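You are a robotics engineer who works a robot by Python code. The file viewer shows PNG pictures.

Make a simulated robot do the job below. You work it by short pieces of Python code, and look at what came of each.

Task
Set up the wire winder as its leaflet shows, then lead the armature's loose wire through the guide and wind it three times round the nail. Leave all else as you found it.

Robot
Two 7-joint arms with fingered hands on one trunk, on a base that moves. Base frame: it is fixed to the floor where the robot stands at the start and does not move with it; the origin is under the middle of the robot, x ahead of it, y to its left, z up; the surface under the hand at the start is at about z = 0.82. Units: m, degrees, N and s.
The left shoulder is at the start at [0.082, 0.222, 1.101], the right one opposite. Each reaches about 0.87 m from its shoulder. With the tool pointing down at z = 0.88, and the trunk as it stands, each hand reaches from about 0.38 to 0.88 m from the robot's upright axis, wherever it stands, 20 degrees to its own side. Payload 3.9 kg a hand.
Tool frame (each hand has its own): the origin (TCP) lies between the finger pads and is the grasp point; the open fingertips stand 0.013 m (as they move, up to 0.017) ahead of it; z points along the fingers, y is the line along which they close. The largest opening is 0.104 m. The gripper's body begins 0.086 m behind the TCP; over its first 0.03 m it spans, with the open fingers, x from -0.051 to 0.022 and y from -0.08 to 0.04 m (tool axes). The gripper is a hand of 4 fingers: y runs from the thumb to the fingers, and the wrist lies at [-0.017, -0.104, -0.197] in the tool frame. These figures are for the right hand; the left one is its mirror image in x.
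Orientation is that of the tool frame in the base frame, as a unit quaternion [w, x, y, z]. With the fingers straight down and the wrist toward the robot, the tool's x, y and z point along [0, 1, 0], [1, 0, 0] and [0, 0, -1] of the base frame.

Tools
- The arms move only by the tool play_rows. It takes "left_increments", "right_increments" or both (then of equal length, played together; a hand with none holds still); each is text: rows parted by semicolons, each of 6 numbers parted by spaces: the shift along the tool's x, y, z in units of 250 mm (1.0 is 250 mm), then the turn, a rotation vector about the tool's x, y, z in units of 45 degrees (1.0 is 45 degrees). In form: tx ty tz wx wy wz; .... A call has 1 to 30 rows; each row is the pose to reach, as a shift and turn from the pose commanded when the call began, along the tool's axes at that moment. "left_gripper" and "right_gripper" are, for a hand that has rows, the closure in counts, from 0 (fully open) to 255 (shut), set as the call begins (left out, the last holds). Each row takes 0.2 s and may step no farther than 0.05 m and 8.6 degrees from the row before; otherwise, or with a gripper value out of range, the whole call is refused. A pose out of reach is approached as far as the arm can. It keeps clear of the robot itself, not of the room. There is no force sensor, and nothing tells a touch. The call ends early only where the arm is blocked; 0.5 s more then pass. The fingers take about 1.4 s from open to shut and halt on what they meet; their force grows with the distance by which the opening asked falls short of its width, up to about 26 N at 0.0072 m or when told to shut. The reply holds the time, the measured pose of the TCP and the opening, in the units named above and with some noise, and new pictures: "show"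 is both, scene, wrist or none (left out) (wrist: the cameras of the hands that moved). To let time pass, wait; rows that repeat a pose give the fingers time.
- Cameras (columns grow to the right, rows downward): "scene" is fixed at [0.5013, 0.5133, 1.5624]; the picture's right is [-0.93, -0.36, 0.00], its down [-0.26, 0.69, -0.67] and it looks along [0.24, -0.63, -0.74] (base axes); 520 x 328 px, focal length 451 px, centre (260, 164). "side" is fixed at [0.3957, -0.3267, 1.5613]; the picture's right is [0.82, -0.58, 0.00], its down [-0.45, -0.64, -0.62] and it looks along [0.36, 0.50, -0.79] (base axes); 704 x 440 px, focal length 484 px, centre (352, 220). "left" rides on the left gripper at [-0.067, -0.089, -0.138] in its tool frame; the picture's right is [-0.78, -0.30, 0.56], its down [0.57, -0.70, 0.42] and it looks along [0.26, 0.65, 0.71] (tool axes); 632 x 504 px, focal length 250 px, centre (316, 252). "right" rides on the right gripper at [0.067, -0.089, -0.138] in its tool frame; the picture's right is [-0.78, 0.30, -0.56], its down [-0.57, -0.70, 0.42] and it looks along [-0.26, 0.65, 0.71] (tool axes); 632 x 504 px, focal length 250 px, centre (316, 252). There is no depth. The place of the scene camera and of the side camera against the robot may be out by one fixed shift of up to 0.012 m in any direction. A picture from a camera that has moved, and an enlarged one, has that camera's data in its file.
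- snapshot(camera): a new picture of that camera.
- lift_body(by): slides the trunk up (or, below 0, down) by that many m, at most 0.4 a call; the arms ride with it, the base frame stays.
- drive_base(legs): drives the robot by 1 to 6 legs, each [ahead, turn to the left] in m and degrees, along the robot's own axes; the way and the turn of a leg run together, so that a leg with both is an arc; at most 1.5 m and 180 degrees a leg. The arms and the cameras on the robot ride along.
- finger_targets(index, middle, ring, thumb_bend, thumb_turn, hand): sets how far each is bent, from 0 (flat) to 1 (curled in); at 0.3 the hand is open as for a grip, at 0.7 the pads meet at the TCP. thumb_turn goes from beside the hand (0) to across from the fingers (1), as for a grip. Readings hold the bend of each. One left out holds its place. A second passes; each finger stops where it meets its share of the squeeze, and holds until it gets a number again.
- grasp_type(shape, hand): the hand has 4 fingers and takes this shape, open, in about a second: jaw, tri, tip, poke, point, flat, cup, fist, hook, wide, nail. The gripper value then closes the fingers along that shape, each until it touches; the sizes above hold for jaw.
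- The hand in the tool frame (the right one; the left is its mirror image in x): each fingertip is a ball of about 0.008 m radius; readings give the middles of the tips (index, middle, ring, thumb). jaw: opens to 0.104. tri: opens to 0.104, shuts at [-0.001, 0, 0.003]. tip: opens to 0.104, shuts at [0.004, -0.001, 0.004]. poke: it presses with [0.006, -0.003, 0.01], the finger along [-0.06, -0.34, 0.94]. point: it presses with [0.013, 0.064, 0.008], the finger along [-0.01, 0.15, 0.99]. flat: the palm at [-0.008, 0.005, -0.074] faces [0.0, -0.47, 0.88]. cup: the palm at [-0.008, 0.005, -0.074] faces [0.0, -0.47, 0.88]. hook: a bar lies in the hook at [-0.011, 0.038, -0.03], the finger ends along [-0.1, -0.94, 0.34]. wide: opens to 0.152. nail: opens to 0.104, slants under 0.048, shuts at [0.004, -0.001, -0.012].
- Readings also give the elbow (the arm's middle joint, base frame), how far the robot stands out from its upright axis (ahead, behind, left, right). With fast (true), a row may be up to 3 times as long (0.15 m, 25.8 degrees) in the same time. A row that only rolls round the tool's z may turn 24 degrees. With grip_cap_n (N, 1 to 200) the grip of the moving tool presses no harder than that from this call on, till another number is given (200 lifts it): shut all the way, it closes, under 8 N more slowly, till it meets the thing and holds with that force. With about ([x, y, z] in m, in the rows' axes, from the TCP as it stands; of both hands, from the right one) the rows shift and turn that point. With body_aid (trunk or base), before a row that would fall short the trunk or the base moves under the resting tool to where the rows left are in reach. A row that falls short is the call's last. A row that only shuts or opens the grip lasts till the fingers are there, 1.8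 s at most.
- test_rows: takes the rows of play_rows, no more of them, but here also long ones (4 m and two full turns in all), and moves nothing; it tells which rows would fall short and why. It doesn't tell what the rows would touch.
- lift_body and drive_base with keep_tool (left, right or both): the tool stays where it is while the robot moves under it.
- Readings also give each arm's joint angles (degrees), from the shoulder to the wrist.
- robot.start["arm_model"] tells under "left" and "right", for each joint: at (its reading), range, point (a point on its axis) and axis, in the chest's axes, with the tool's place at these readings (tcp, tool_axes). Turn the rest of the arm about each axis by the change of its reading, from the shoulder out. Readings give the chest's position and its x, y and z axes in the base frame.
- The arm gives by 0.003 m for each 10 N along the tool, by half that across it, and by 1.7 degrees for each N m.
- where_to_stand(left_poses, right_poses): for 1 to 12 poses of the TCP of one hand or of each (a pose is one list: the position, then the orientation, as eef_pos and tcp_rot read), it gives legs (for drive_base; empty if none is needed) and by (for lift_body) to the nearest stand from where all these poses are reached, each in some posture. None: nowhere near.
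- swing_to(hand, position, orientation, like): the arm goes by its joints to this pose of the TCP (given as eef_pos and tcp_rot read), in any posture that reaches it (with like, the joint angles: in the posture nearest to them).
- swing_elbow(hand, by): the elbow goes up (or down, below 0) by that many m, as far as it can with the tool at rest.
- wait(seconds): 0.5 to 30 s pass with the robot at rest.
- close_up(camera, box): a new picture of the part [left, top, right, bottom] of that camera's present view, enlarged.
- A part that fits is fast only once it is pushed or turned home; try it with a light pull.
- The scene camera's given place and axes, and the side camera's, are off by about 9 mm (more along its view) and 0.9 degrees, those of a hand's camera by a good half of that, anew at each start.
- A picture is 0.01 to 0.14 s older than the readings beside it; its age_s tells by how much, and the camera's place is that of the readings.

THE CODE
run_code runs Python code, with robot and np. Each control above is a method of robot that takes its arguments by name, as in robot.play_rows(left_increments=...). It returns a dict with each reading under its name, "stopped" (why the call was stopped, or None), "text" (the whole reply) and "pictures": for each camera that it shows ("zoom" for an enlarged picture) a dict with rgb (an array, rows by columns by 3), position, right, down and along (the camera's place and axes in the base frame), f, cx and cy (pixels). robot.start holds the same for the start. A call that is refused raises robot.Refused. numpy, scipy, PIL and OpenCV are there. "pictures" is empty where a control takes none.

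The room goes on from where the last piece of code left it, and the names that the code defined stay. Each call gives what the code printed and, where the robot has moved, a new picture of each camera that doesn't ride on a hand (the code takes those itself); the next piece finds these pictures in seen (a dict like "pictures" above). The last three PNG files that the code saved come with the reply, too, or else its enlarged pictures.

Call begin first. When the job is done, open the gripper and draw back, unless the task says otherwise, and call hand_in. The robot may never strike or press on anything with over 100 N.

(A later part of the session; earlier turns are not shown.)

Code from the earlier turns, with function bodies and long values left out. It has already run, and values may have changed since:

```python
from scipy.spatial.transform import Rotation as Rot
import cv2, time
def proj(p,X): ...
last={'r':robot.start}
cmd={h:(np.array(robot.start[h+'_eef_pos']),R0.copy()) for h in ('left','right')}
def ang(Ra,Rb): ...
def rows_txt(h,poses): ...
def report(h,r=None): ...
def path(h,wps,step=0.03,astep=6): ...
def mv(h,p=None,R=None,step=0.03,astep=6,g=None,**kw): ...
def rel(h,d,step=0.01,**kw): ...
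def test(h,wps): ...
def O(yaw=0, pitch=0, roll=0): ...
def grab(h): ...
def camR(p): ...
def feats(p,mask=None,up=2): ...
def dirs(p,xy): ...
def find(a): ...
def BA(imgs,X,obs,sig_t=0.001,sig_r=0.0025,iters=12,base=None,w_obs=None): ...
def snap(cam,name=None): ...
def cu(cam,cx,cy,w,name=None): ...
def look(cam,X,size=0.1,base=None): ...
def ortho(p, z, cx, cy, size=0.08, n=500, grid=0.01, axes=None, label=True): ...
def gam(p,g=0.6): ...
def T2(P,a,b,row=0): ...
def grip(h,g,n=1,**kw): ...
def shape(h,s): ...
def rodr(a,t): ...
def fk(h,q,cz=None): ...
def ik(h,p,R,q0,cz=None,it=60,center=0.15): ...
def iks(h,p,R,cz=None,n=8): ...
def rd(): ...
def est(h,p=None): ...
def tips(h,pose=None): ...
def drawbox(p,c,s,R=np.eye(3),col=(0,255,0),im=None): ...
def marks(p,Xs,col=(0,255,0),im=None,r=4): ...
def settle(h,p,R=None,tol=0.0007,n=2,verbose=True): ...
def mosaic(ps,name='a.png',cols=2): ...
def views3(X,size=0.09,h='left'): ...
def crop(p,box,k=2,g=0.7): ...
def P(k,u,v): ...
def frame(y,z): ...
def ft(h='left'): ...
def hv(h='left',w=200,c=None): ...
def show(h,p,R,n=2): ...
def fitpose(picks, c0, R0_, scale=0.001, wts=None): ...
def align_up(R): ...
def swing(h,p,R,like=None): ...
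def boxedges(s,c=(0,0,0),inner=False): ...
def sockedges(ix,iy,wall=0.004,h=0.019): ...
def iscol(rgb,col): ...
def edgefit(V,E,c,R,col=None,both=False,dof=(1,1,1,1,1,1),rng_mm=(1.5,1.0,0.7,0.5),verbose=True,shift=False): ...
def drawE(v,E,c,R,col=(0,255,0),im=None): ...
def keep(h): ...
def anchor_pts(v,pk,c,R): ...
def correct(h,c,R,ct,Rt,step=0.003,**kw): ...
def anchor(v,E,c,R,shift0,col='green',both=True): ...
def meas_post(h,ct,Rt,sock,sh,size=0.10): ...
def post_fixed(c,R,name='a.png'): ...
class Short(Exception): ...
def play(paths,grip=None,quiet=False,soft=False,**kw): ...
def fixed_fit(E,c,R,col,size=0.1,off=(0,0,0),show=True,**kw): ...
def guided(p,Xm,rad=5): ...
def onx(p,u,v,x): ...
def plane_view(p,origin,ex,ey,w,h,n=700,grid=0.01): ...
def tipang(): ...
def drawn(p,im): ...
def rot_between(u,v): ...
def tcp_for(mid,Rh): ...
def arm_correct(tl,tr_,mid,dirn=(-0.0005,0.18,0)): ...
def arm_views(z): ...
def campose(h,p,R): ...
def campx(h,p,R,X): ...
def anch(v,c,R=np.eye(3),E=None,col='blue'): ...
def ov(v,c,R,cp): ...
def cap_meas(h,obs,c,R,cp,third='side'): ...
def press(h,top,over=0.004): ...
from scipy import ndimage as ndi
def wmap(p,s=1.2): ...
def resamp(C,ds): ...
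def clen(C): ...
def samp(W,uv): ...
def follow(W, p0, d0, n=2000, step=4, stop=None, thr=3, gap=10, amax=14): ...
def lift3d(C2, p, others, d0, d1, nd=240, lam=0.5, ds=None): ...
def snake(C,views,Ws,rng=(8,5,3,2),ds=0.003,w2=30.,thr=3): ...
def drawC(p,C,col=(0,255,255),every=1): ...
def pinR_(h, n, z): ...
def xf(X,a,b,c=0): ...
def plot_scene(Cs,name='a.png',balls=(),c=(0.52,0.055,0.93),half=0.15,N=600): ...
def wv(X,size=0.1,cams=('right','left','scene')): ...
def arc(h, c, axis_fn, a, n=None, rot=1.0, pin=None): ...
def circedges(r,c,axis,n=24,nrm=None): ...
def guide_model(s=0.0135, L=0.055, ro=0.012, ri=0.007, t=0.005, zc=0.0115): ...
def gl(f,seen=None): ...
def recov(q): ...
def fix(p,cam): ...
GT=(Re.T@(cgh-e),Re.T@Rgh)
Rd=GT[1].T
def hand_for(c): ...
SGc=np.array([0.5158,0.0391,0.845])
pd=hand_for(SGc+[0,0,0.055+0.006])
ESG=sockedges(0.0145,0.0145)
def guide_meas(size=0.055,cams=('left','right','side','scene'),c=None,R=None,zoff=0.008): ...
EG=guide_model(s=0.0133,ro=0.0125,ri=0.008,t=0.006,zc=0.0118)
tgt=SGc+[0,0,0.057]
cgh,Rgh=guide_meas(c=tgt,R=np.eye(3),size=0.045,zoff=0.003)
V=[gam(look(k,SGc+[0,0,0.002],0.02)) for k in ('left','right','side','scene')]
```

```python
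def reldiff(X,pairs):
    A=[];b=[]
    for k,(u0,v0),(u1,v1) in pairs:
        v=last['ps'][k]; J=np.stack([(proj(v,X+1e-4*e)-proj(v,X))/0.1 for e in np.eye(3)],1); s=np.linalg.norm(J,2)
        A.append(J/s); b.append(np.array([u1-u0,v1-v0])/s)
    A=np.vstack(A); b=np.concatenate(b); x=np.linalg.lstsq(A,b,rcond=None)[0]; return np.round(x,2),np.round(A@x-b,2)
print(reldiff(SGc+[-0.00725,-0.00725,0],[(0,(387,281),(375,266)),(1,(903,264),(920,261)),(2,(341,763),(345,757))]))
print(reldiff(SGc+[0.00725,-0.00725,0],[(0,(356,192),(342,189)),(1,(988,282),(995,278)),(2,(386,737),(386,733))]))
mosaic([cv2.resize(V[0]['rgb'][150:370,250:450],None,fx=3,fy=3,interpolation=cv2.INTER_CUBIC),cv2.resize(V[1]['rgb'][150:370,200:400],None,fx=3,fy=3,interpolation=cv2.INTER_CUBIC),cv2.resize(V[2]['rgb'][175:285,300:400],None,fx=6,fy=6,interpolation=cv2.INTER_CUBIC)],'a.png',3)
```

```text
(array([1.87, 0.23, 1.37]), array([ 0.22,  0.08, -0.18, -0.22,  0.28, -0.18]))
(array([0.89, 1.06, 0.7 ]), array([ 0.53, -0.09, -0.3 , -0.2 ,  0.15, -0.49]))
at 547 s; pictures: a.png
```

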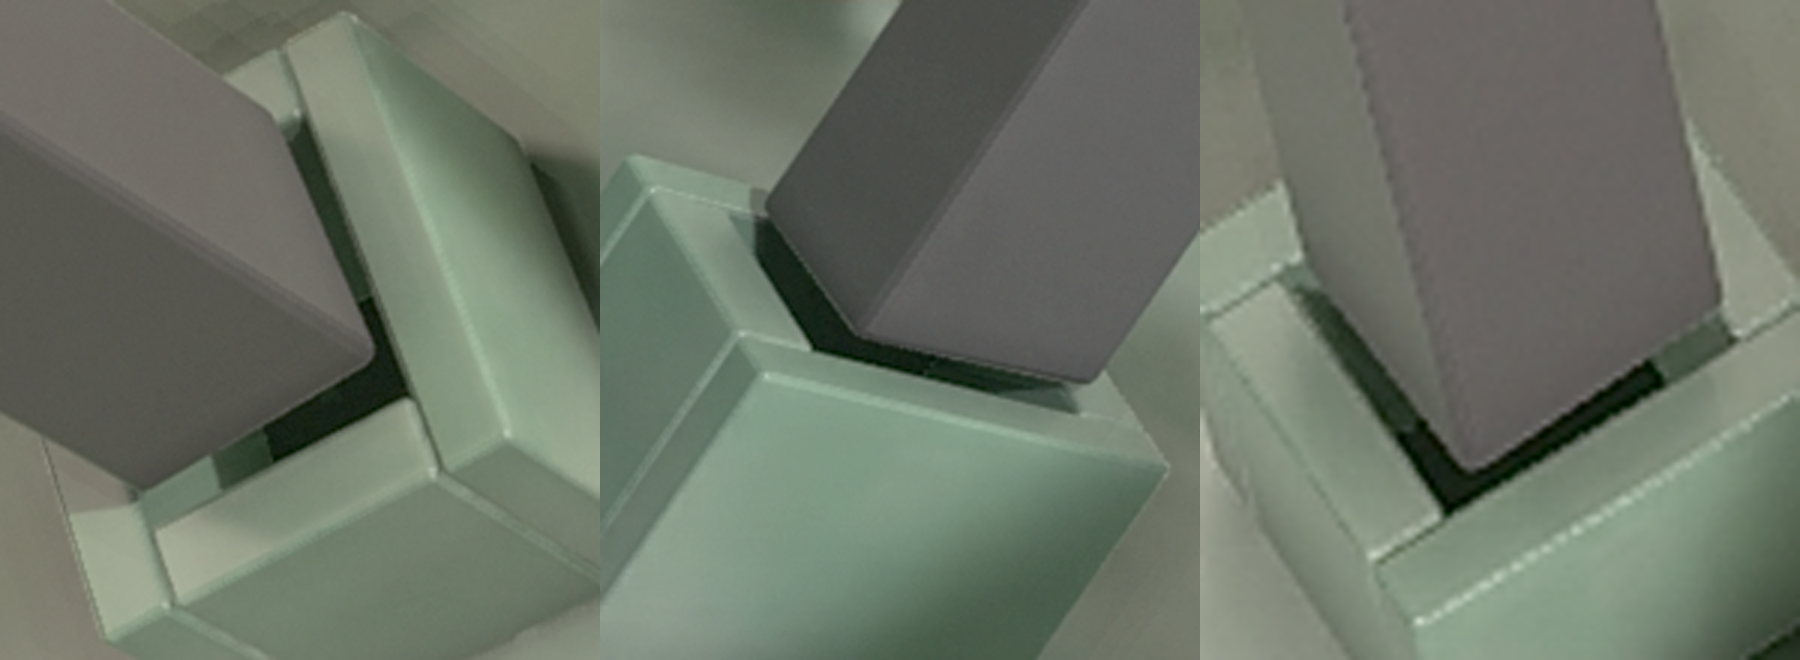

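```python
rel('left',[-0.0012,0.0,0.0],quiet=True); rd()
V0=[gam(look(k,SGc+[0,0,0.002],0.02)) for k in ('left','right','side')]
rel('left',[0,0,-0.004],step=0.001); rd()
V=[gam(look(k,SGc+[0,0,0.002],0.02)) for k in ('left','right','side')]
mosaic(V0+V,'a.png',3); print(last['r']['left_fingertips'])
```

```text
left pos [0.5165 0.0385 0.9119] err mm [ 1.3 -0.9 -0.2] aerr 0.09 w 0.0 t 549.8 stop None
[[-0.0069, 0.0069, 0.0035], [0.0105, 0.0059, 0.003], [0.0302, -0.0043, -0.0641], [-0.0002, -0.0069, 0.0021]]
at 550 s; pictures: scene, side, a.png
```

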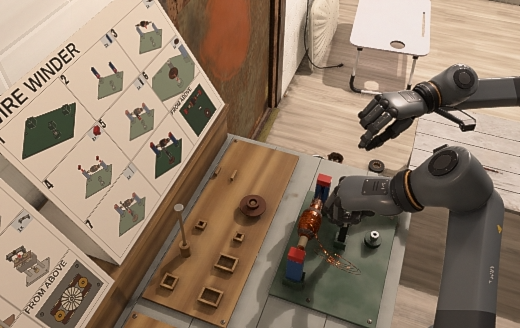

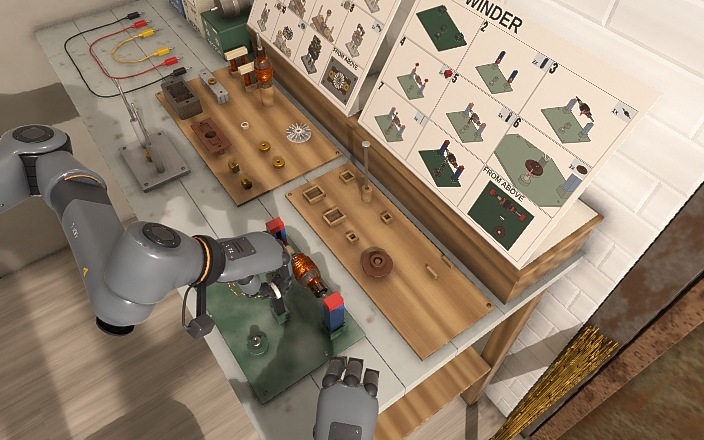

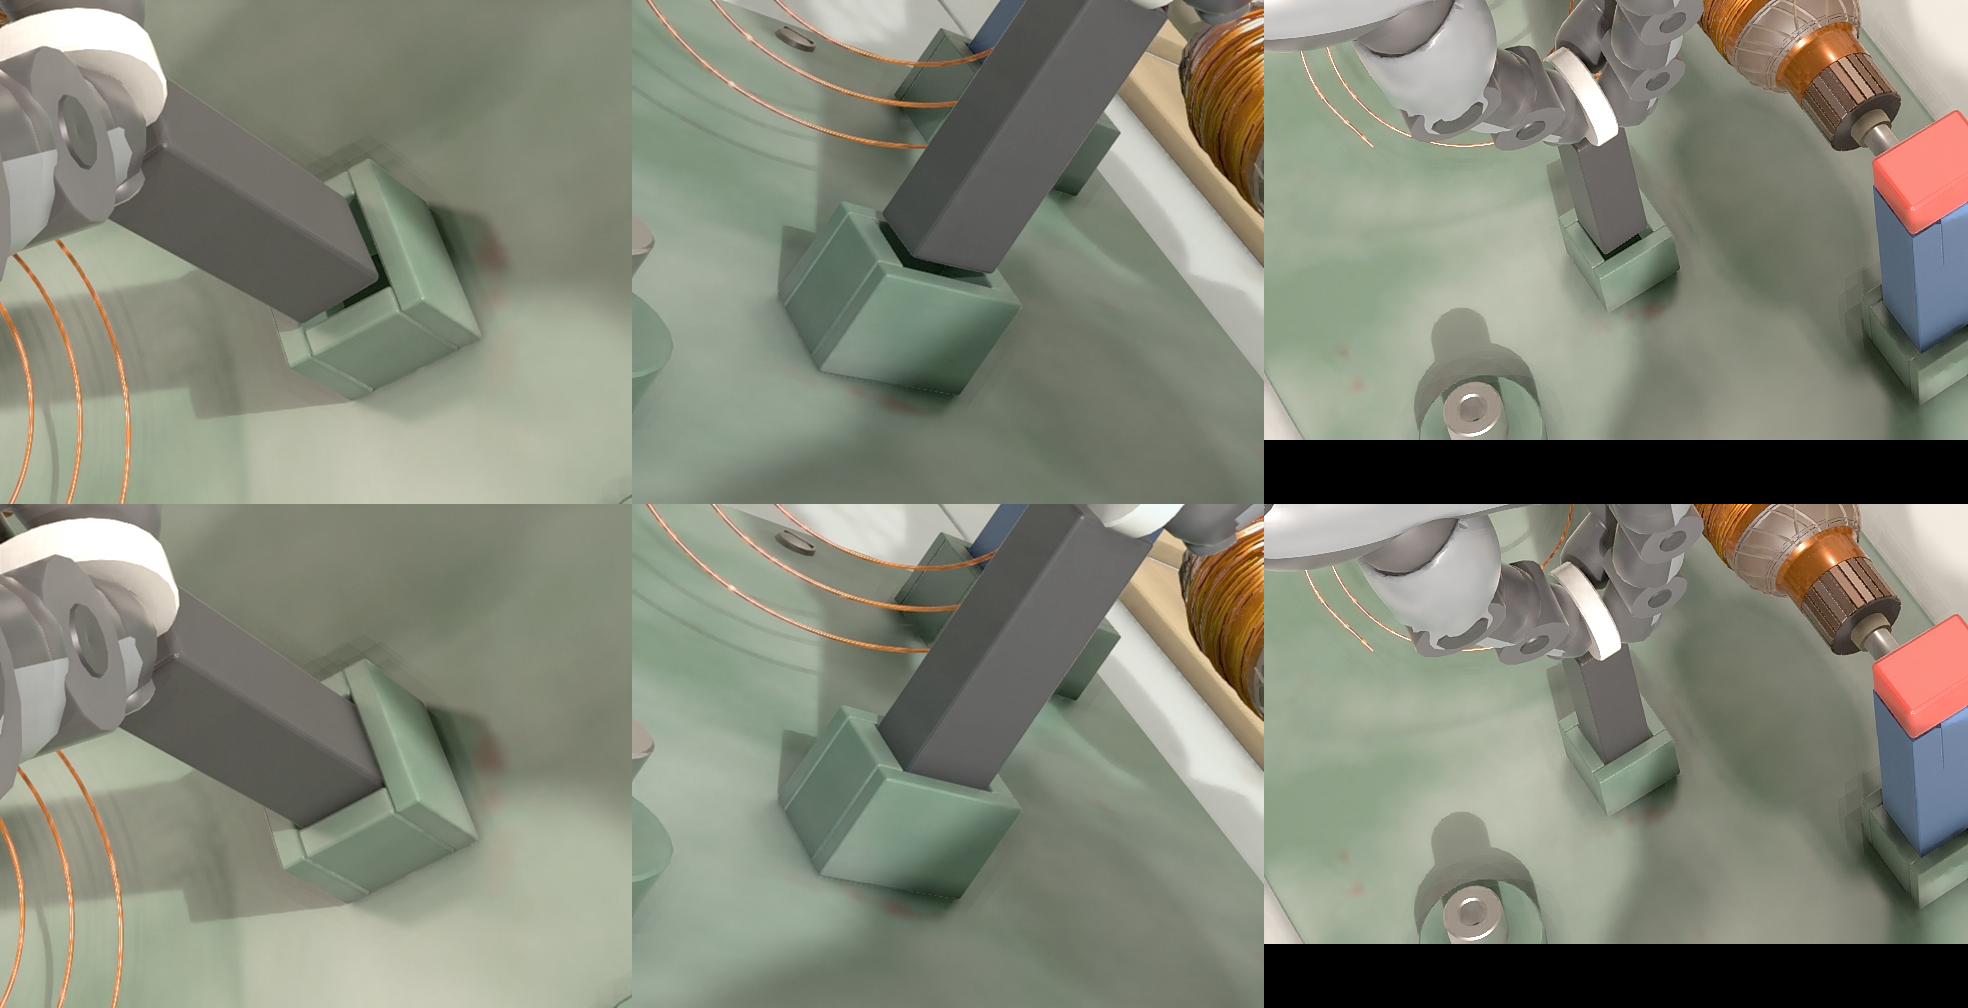

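```python
for dz in (0.006,0.006,0.003,0.002,0.002,0.002):
    rel('left',[0,0,-dz],step=0.002,quiet=True); rd(); e,_=est('left'); print(np.round(cmd['left'][0],4),np.round((e-cmd['left'][0])*1e3,1),last['r']['left_fingertips'][0],last['r']['left_fingertips'][3])
    if (e-cmd['left'][0])[2]>0.002: break
V=[gam(look(k,SGc+[0,0,0.025],0.08)) for k in ('left','right','side')]
mosaic(V,'a.png',3)
```

```text
[0.5152 0.0394 0.9061] [0.9 0.1 0.7] [-0.0069, 0.0069, 0.0035] [-0.0002, -0.0069, 0.0021]
[0.5152 0.0394 0.9001] [ 0.7 -0.6  1. ] [-0.0069, 0.0069, 0.0035] [-0.0002, -0.0069, 0.0021]
[0.5152 0.0394 0.8971] [-0.1  0.1 -0.4] [-0.0069, 0.0069, 0.0035] [-0.0002, -0.0069, 0.0021]
[0.5152 0.0394 0.8951] [ 0.3 -0.6 -0.1] [-0.0069, 0.0069, 0.0035] [-0.0002, -0.0069, 0.0021]
[0.5152 0.0394 0.8931] [-0.  -0.7  0.4] [-0.0068, 0.0056, 0.0037] [0.0004, -0.0063, 0.0016]
[0.5152 0.0394 0.8911] [-0.3 -1.1  2.3] [-0.0063, 0.0062, 0.0044] [0.0004, -0.0063, 0.0016]
at 557 s; pictures: scene, side, a.png
```

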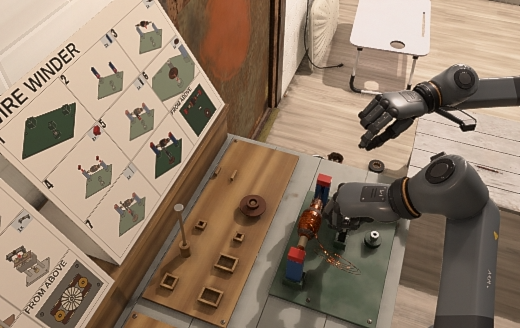

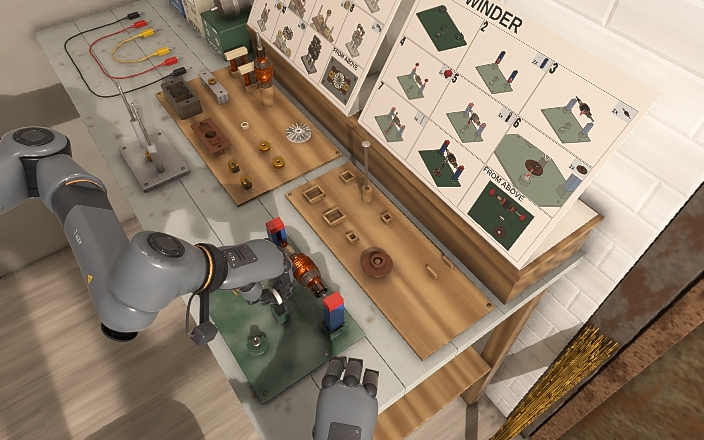

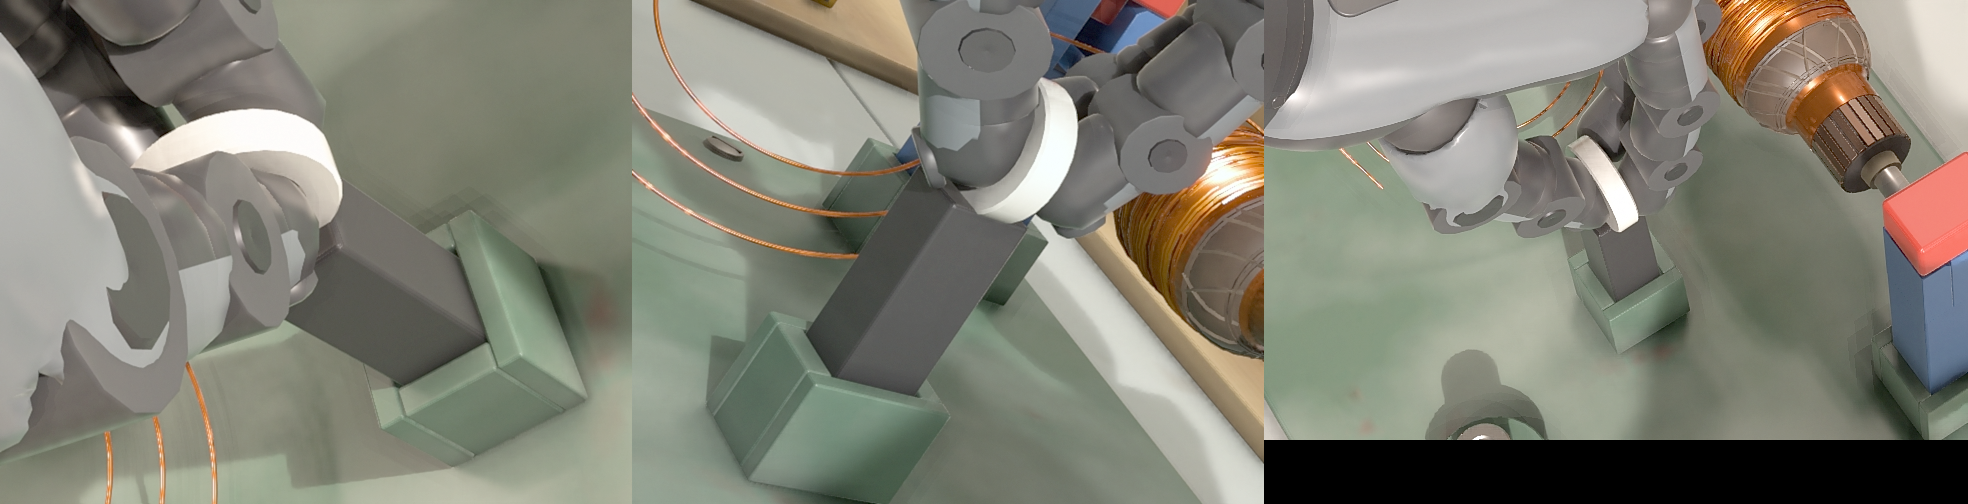

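```python
rel('left',[0,0,-0.003],step=0.0015); rd()
a=gam(look('right',SGc+[0,0,0.025],0.06))
rel('left',[0,0,0.0055+0.003],step=0.002); rd()
b=gam(look('right',SGc+[0,0,0.025],0.06))
rel('left',[0,0,-0.003-0.003],step=0.002); rd()
c_=gam(look('right',SGc+[0,0,0.025],0.06))
mosaic([drawn(v,drawE(v,EG[:12],SGc+[-0.001,0.001,0.0345],np.eye(3))) for v in (a,b,c_)],'a.png',3)
```

```text
left pos [0.5148 0.0386 0.8953] err mm [-0.4 -0.8  7.2] aerr 0.39 w 0.0009 t 558.2 stop None
left pos [0.5144 0.039  0.8963] err mm [-0.8 -0.4 -0.3] aerr 0.27 w 0.001 t 560.0 stop None
left pos [0.5164 0.0376 0.8942] err mm [ 1.2 -1.8  3.6] aerr 0.33 w 0.0 t 561.5 stop None
at 562 s; pictures: scene, side, a.png
```

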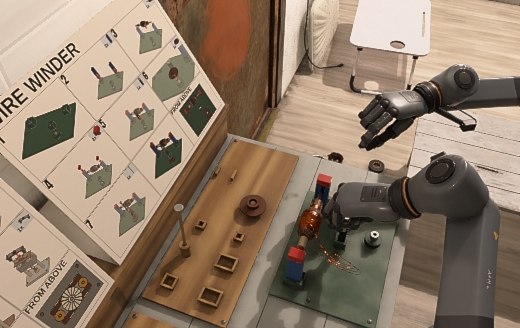

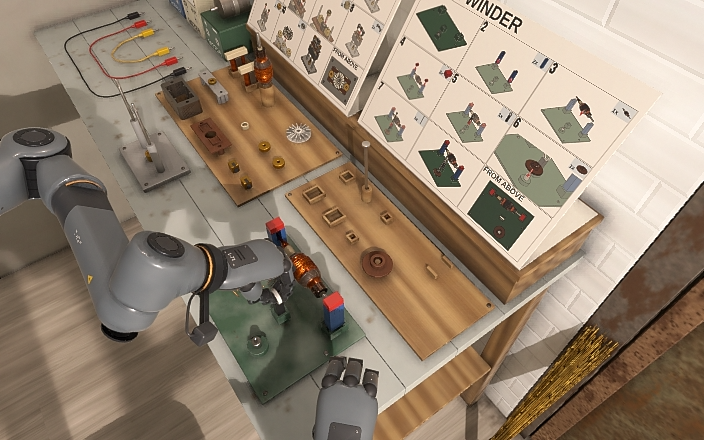

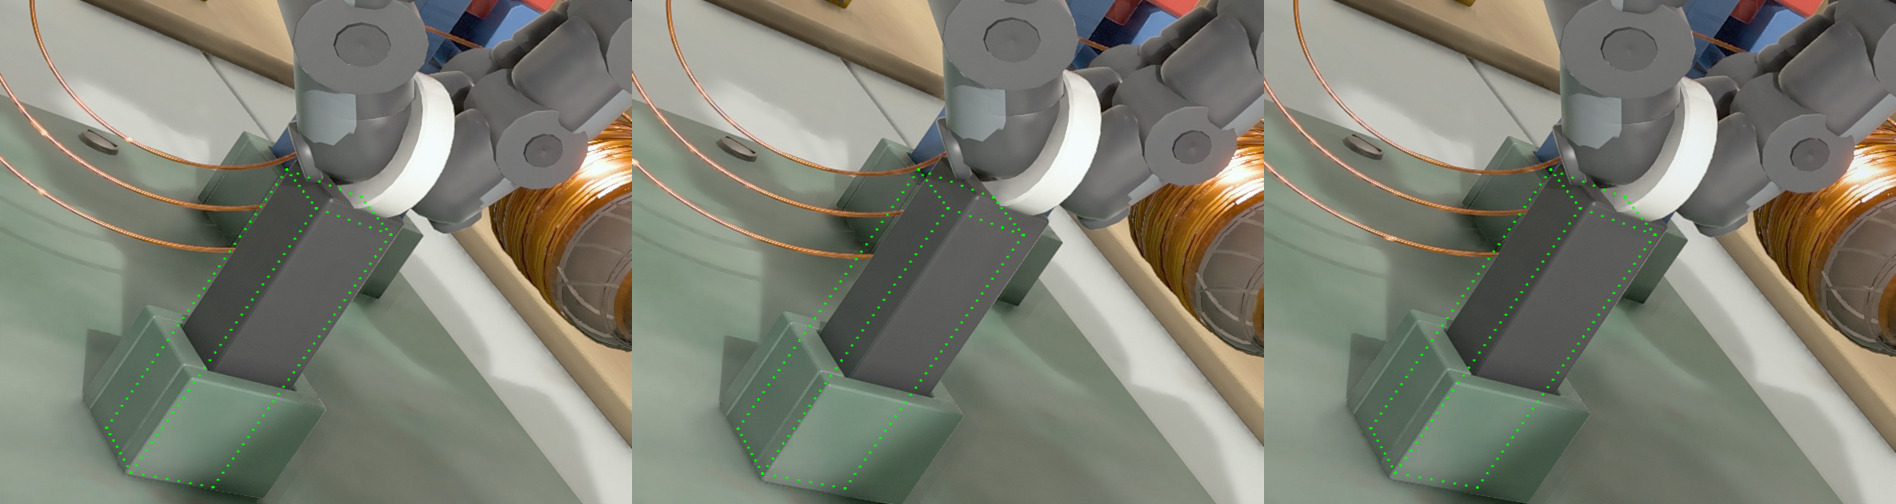

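```python
rel('left',[0,0,0.0028],quiet=True)
grip('left',228); grip('left',200); rd(); print(last['r']['left_fingertips'])
rel('left',[0,0,0.035],step=0.007)
rel('left',[0,0.02,0.06])
mv('left',[0.56,0.20,1.07],O(-10))
cg,Rg=fixed_fit(EG,SGc+[-0.001,0,0.0355],np.eye(3),None,size=0.08,rng_mm=(1.5,1,0.7,0.5))
```

```text
[[-0.0085, 0.0192, 0.0041], [0.0117, 0.019, 0.004], [0.0308, -0.0065, -0.0538], [0.0003, -0.0195, 0.0037]]
left pos [0.5157 0.0398 0.9281] err mm [ 0.5  0.4 -0.3] aerr 0.20 w 0.0208 t 566.5 stop None
left pos [0.5148 0.0583 0.9893] err mm [-0.4 -1.1  0.9] aerr 0.20 w 0.0208 t 568.3 stop None
left pos [0.5588 0.201  1.0721] err mm [-1.2  1.   2.1] aerr 0.34 w 0.0213 t 570.1 stop None
fit c [515.16  38.42 880.98] n [218, 90] med [0.13 0.32] euler xyz [ 1.03 -0.38  1.61]
at 570 s; pictures: scene, side, a.png
```

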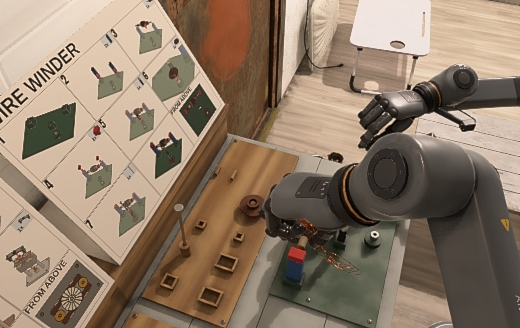

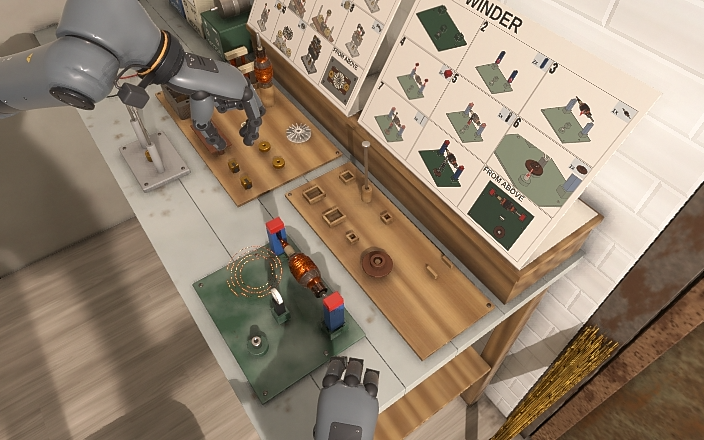

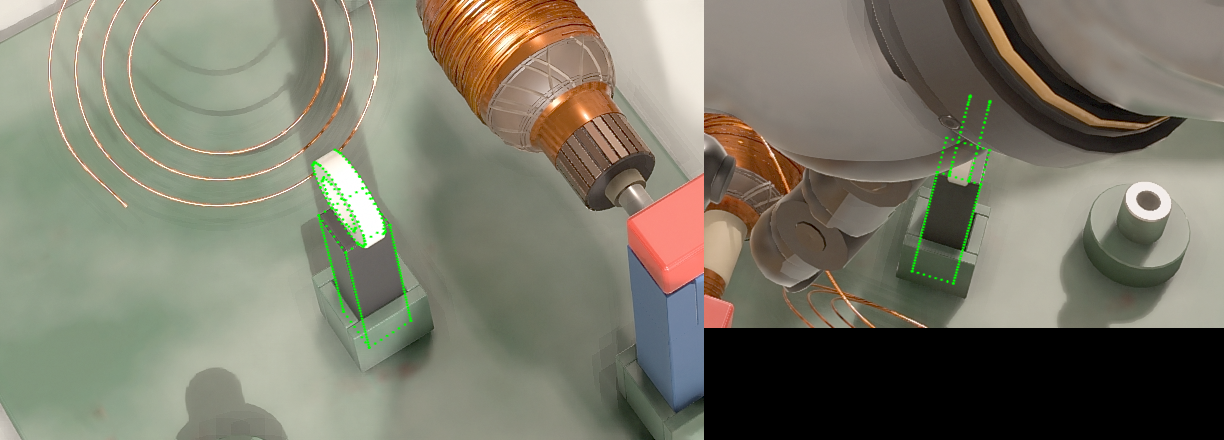

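```python
RING=cg+np.array([0,0,0.0118]); print(RING)
swing('left',[0.50,0.25,1.04],O(-30,45),like=[-27,68,4,139,24,-9,38])
mv('left',[0.48,0.23,0.96],O(-30,45))
mv('right',[0.52,-0.16,1.03],O(45,45))
swing('right',[0.62,-0.08,1.03],O(40),like=[60,60,-50,110,55,-70,30])
shape('right','tri'); grip('right',70,grip_cap_n=12)
mv('right',[0.70,0.022,0.93],O(40)); print(last['r']['right_joint angles'],last['r']['right_fingertips'])
V=[gam(look(k,[0.7004,0.0224,0.843],0.08)) for k in ('right','left','scene','side')]
mosaic(V,'a.png',2)
```

```text
[0.5152 0.0384 0.8928]
left pos [0.5006 0.2502 1.0403] err mm [0.6 0.2 0.3] aerr 0.23 w 0.0213 t 573.5 stop None
[-43.0, 82.5, 31.4, 140.0, 29.5, -4.9, 52.8]
left pos [0.4798 0.229  0.9594] err mm [-0.2 -1.  -0.6] aerr 0.30 w 0.0213 t 574.5 stop None
right pos [ 0.5197 -0.1592  1.0296] err mm [-0.3  0.8 -0.4] aerr 0.25 w 0.0187 t 575.7 stop None
right pos [ 0.6195 -0.0795  1.0297] err mm [-0.5  0.5 -0.3] aerr 0.42 w 0.0187 t 579.3 stop None
[65.3, 51.3, -38.8, 104.4, 73.2, -79.6, 19.3]
right pos [0.6984 0.021  0.9293] err mm [-1.6 -1.  -0.7] aerr 0.23 w 0.078 t 583.3 stop None
[70.5, 29.5, -51.6, 77.3, 62.2, -67.0, 15.8] [[0.011, 0.0454, 0.0041], [-0.0112, 0.0455, 0.0041], [-0.0304, -0.0065, -0.0542], [-0.0003, -0.0464, 0.0028]]
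at 583 s; pictures: scene, side, a.png
```

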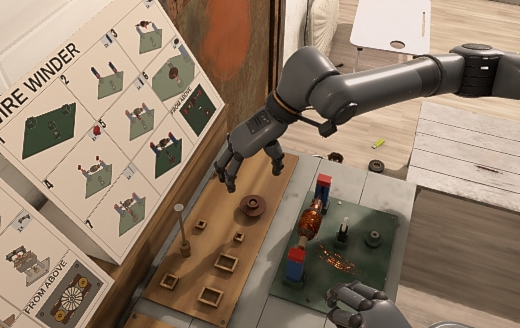

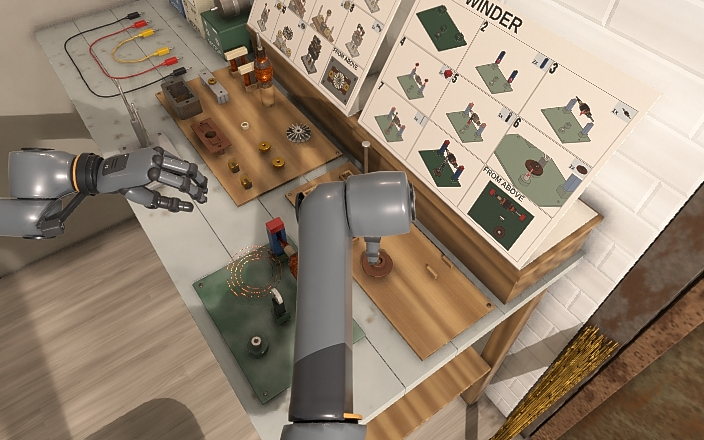

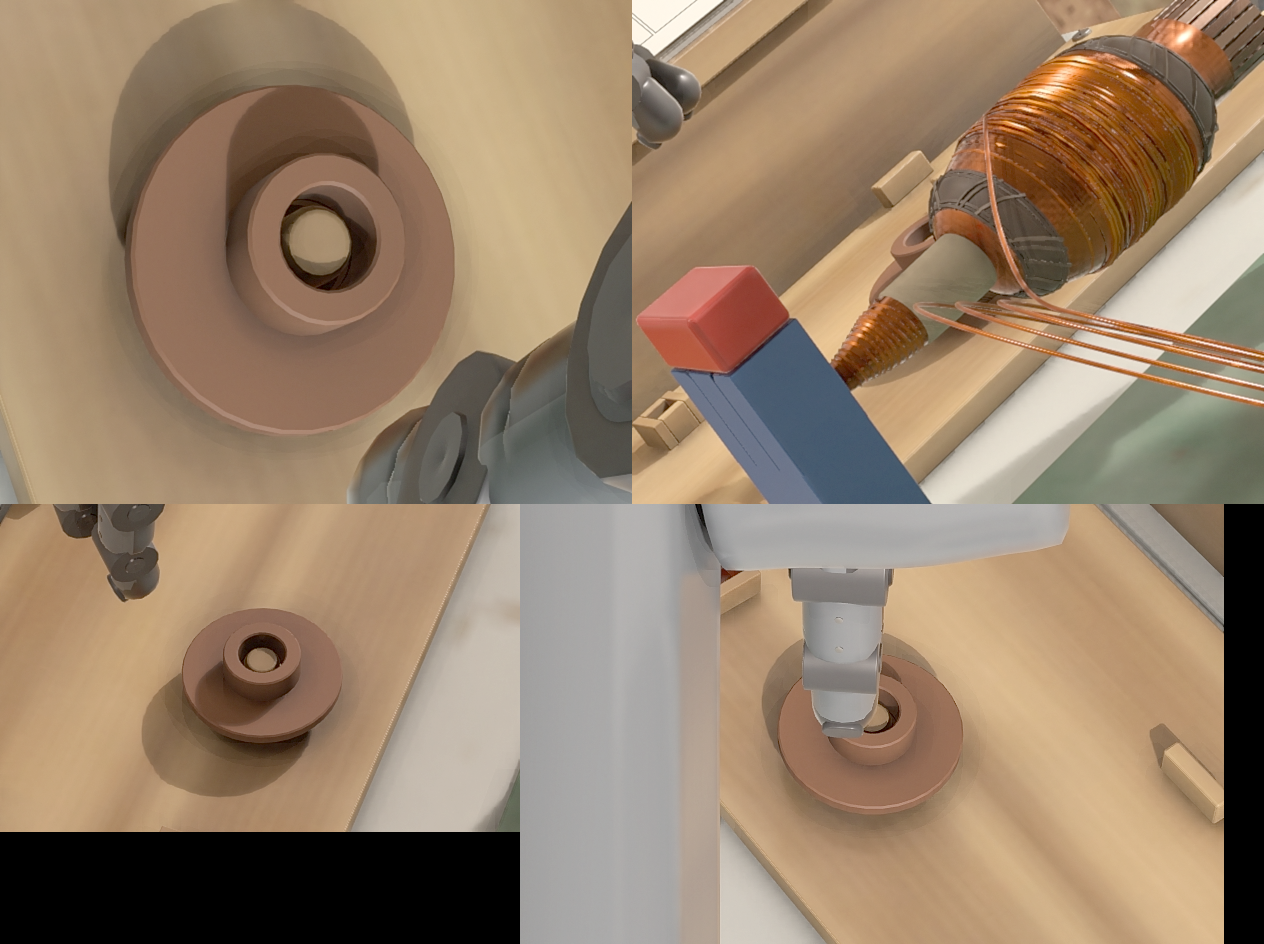

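```python
from scipy.optimize import least_squares
def circpts(c,r,n,N=72,a0=0,a1=360):
    n=np.array(n,float)/np.linalg.norm(n); u=np.array([1.,0,0]) if abs(n[0])<0.9 else np.array([0,1.,0]); u=u-n*(u@n); u/=np.linalg.norm(u); v=np.cross(n,u)
    t=np.radians(np.linspace(a0,a1,N,endpoint=False)); return np.array(c)+r*(np.cos(t)[:,None]*u+np.sin(t)[:,None]*v)
def circfit(V,c,r,n=(0,0,1),rng=(1.5,1,0.6,0.4),free=(1,1,1,1,0,0),side=None,N=120,verbose=True):
    c=np.array(c,float); n=np.array(n,float); free=np.array(free,float)
    ims=[ndi.gaussian_filter(v['rgb'].astype(np.float32),(0.8,0.8,0)) for v in V]
    for rm in rng:
        obs=[]
        for v,im in zip(V,ims):
            X=circpts(c,r,n,N); U=proj(v,X); T=np.roll(U,-1,0)-np.roll(U,1,0); T/=np.linalg.norm(T,axis=1)[:,None]; Nn=np.stack([-T[:,1],T[:,0]],1)
            mp=((c-v['position'])@v['along'])/v['f']*1000; L=int(np.ceil(rm/mp))+2; s=np.arange(-L,L+.01,0.5)
            Qq=U[:,None]+s[None,:,None]*Nn[:,None]
            pr=np.stack([samp(im[...,ch],Qq) for ch in range(3)],-1); g=np.linalg.norm(pr[:,2:]-pr[:,:-2],axis=2); j=g.argmax(1)
            ok=(g.max(1)>3)&(j>0)&(j<g.shape[1]-1)&(Qq.min((1,2))>2)&(Qq[...,0].max(1)<im.shape[1]-2)&(Qq[...,1].max(1)<im.shape[0]-2)
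            w=(v['position']-c); w=w-n*(w@n); w/=np.linalg.norm(w); f=((X-c)@w)/r
            if side=='near': ok&=f>0.1
            if side=='far': ok&=f<-0.1
            obs.append((v,ok,U+s[j+1][:,None]*Nn,Nn,mp))
        def unp(x):
            x=x*free; return c+x[:3]/1000,r+x[3]/1000,Rot.from_rotvec([x[4]/57.3,x[5]/57.3,0]).apply(n)
        def res(x):
            X=circpts(*unp(x),N); return np.concatenate([(((proj(v,X)-U)*Nn).sum(1)*mp)[ok] for v,ok,U,Nn,mp in obs]+[x*0.03])
        s_=least_squares(res,np.zeros(6),loss='cauchy',f_scale=max(0.1,rm/4)); c,r,n=unp(s_.x)
    if verbose: print('circle',np.round(c*1e3,2),'r',round(r*1e3,2),'n',np.round(n,3),'pts',[int(o[1].sum()) for o in obs],'med',round(float(np.median(np.abs(s_.fun[:-6]))),2))
    return c,r,n
def drawcs(v,cs,col=(0,255,0)):
    im=v['rgb'].copy()
    for c,r,n in cs:
        for u in proj(v,circpts(c,r,n,48))-0.5:
            if np.abs(u).max()<3000: cv2.circle(im,tuple(np.round(u*16).astype(int)),10,col,-1,cv2.LINE_AA,4)
    return drawn(v,im)
Vd=[V[0],V[2],V[3]]
h1=circfit(Vd,[0.7004,0.0224,0.852],0.012); h2=circfit(Vd,h1[0],0.0078); f1=circfit(Vd,h1[0]-[0,0,0.012],0.027,side='far',rng=(3,2,1,0.6,0.4)); f2=circfit(Vd,f1[0]-[0,0,0.004],f1[1],side='near',free=(0,0,1,0,0,0))
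mosaic([drawcs(v,[h1,h2,f1,f2]) for v in Vd],'a.png',3)
Vb=[gam(look(k,[0.4588,0.0114,0.843],0.06)) for k in ('left','scene','side')]
b1=circfit(Vb,[0.4588,0.0114,0.851],0.007); b2=circfit(Vb,b1[0],0.0035); b3=circfit(Vb,b1[0]-[0,0,0.014],0.016,rng=(3,2,1,0.6,0.4))
mosaic([drawcs(v,[b1,b2,b3]) for v in Vb],'b.png',3)
```

```text
circle [698.86  23.08 852.55] r 12.67 n [0. 0. 1.] pts [117, 120, 59] med 0.17
circle [698.89  23.09 852.49] r 8.09 n [0. 0. 1.] pts [120, 119, 59] med 0.17
circle [699.94  22.18 841.12] r 26.64 n [0. 0. 1.] pts [36, 56, 46] med 0.14
circle [699.94  22.18 840.28] r 26.64 n [0. 0. 1.] pts [29, 51, 51] med 0.32
circle [458.19  11.38 850.75] r 7.34 n [0. 0. 1.] pts [50, 120, 120] med 0.14
circle [458.21  11.39 851.39] r 3.8 n [0. 0. 1.] pts [60, 120, 120] med 0.11
circle [458.15  11.37 836.62] r 15.72 n [0. 0. 1.] pts [30, 111, 109] med 0.16
at 583 s; pictures: a.png, b.png
```

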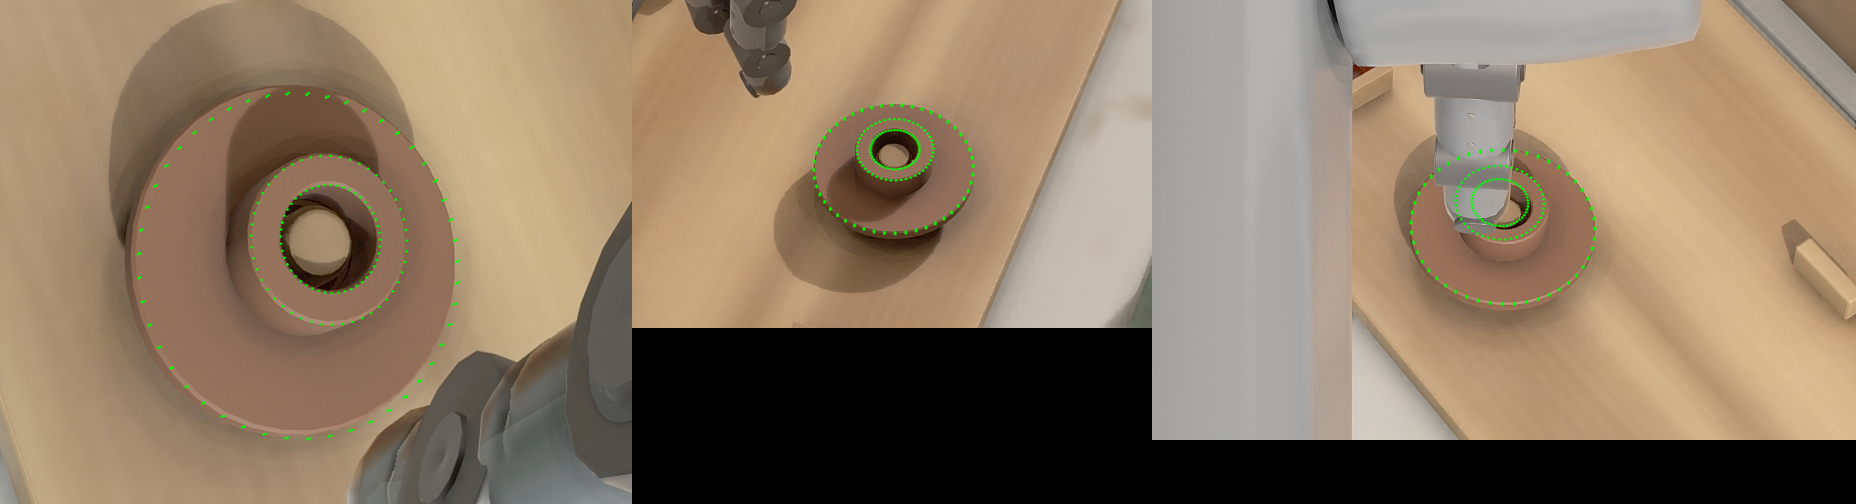

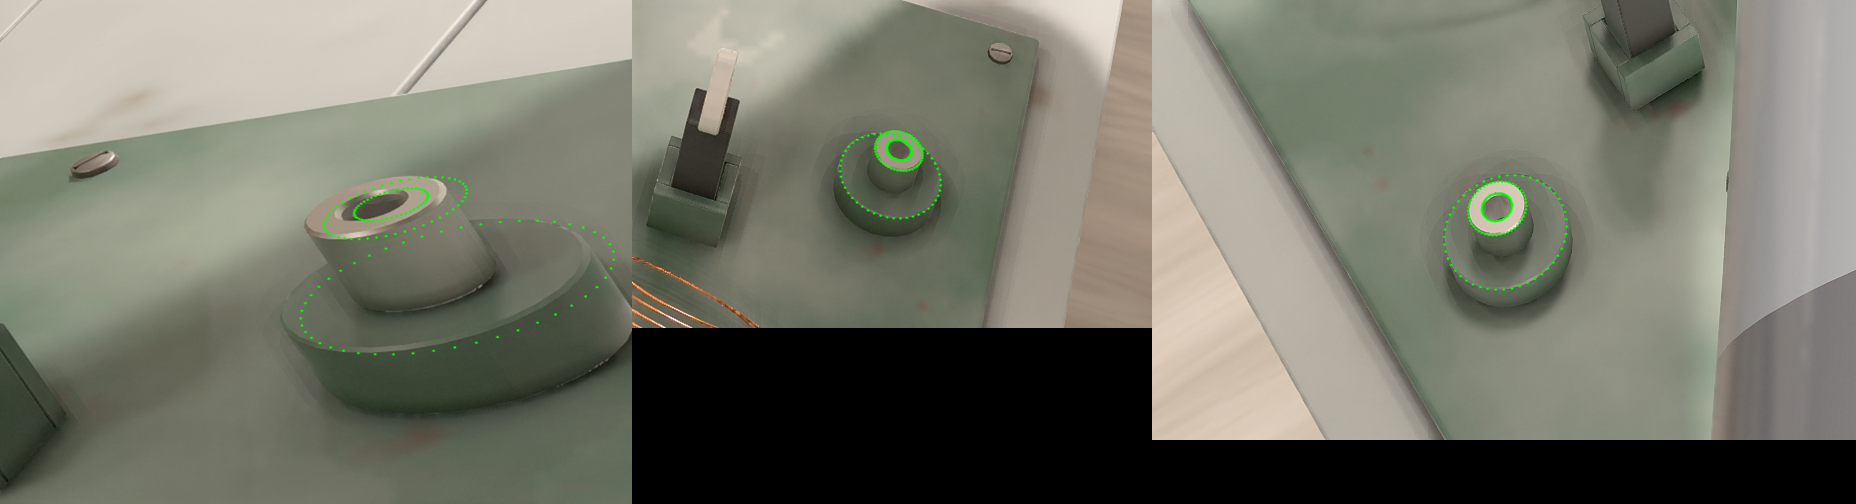

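```python
BOSS=np.array([0.4583,0.0114,0.851]); DISC=np.array([0.6995,0.0226,0.8383])
for yw in (-40,-20,70,90,105,120):
    print(yw,show('right',[0.4583,0.0114,0.842],O(yw)),show('right',[0.6995,0.0226,0.842],O(yw),1))
```

```text
-40 [([97, 32, -92, 102, -111, 95, -50], 19), ([93, 35, -96, 123, 65, -99, 149], 15)] [([88, 12, -76, 39, -127, 82, -93], 32)]
-20 [([88, 39, -83, 111, -124, 92, -68], 22), ([77, 40, -87, 128, 44, -101, 125], 14)] [([84, 22, -73, 53, -128, 74, -107], 35)]
70 [([45, 50, -54, 127, 62, -63, 8], 16), ([80, 63, -90, 129, 69, -36, 21], 15)] [([71, 23, -54, 58, 86, -62, -31], 46)]
90 [([73, 57, -81, 100, -68, 46, 135], 36), ([46, 43, -45, 99, -94, 70, 140], 32)] [([83, 8, -43, 21, 92, -76, -69], 18)]
105 [([73, 53, -81, 94, -60, 54, 116], 49), ([50, 41, -49, 92, -85, 75, 123], 40)] []
120 [([74, 48, -81, 88, -56, 64, 101], 50), ([57, 43, -53, 108, 101, -77, -52], 36)] []
at 583 s; pictures: none, as the robot has not moved
```

```python
grip('right',85)
pdk=np.array([DISC[0],DISC[1],0.8428])-O(40)@np.array([0.0,-0.0008,0])
mv('right',pdk+[0,0,0.015],O(40),step=0.015); settle('right',pdk+[0,0,0.015])
mv('right',cmd['right'][0]-[0,0,0.015],None,step=0.004); settle('right',pdk,n=1)
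print(np.round(tips('right'),4))
V=[gam(look(k,DISC,0.11)) for k in ('right','scene','side')]
mosaic(V,'a.png',3)
```

```text
right pos [0.7002 0.0229 0.8573] err mm [ 0.1 -0.2 -0.5] aerr 0.23 w 0.0709 t 586.0 stop None
settled [0.7006 0.0227 0.8578] err [ 0.5 -0.4 -0. ] cmd off [0.9 0.1 0.7]
right pos [0.7024 0.0235 0.8437] err mm [1.4 0.3 0.2] aerr 0.23 w 0.0709 t 588.2 stop None
settled [0.7003 0.0249 0.8434] err [0.2 1.8 0.6] cmd off [-0.7  0.2 -0.3]
[[ 0.7258  0.0612  0.8383]
 [ 0.7396  0.0441  0.8385]
 [ 0.715  -0.0019  0.8972]
 [ 0.6669 -0.0037  0.84  ]]
at 589 s; pictures: scene, side, a.png
```

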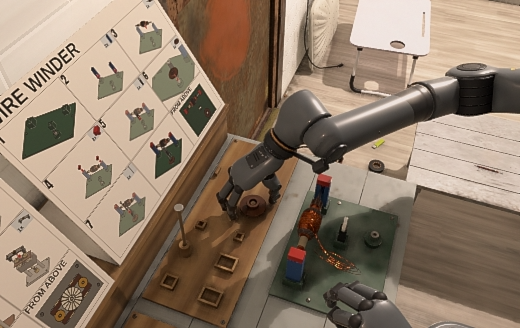

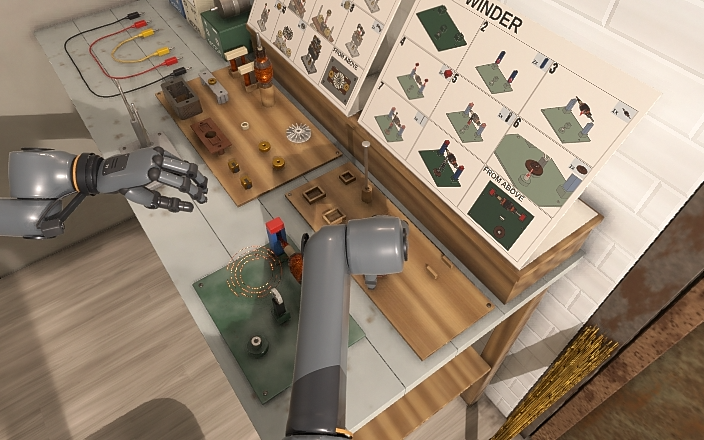

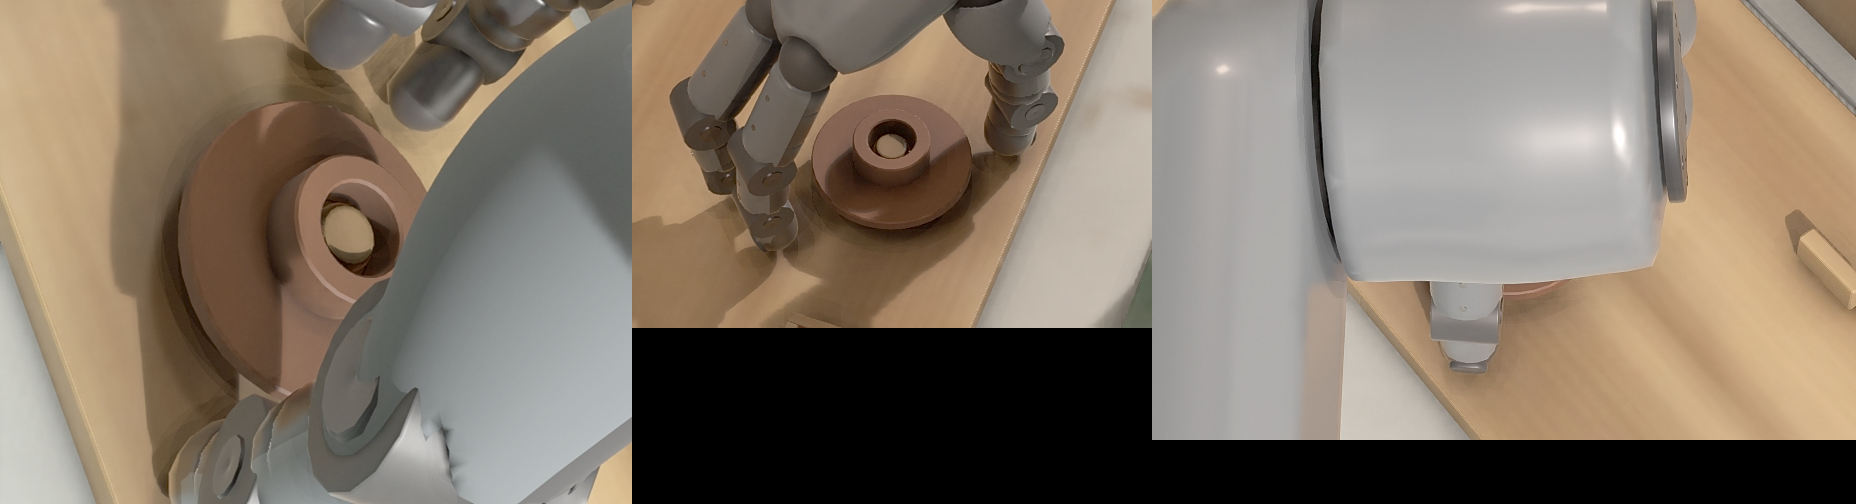

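```python
rel('right',[0,-0.001,-0.0017],quiet=True)
grip('right',115,grip_cap_n=10); grip('right',255,grip_cap_n=10); rd()
print(last['r']['right_fingertips'],last['r']['right_grip_width'])
V0=[gam(look(k,DISC,0.10)) for k in ('right','scene')]
rel('right',[0,0,0.005],step=0.0025); rd()
print(last['r']['right_fingertips'],last['r']['right_grip_width'])
V=[gam(look(k,DISC,0.10)) for k in ('right','scene')]
up=np.array([0,0,0.005])
mosaic([drawcs(v,[h1,h2]) for v in V0]+[drawcs(v,[(h1[0]+up,h1[1],h1[2]),(h2[0]+up,h2[1],h2[2])]) for v in V],'a.png',2)
```

```text
[[0.0092, 0.0247, 0.0037], [-0.0115, 0.0212, 0.0025], [-0.0304, -0.0062, -0.063], [0.0002, -0.0291, 0.0032]] 0.0357
right pos [0.7017 0.023  0.8453] err mm [ 2.3  0.7 -0.5] aerr 0.31 w 0.0294 t 593.4 stop None
[[0.0075, 0.0162, 0.0034], [-0.011, 0.0178, 0.0038], [-0.0298, -0.0051, -0.0632], [0.0009, -0.0166, 0.0024]] 0.0222
at 594 s; pictures: scene, side, a.png
```

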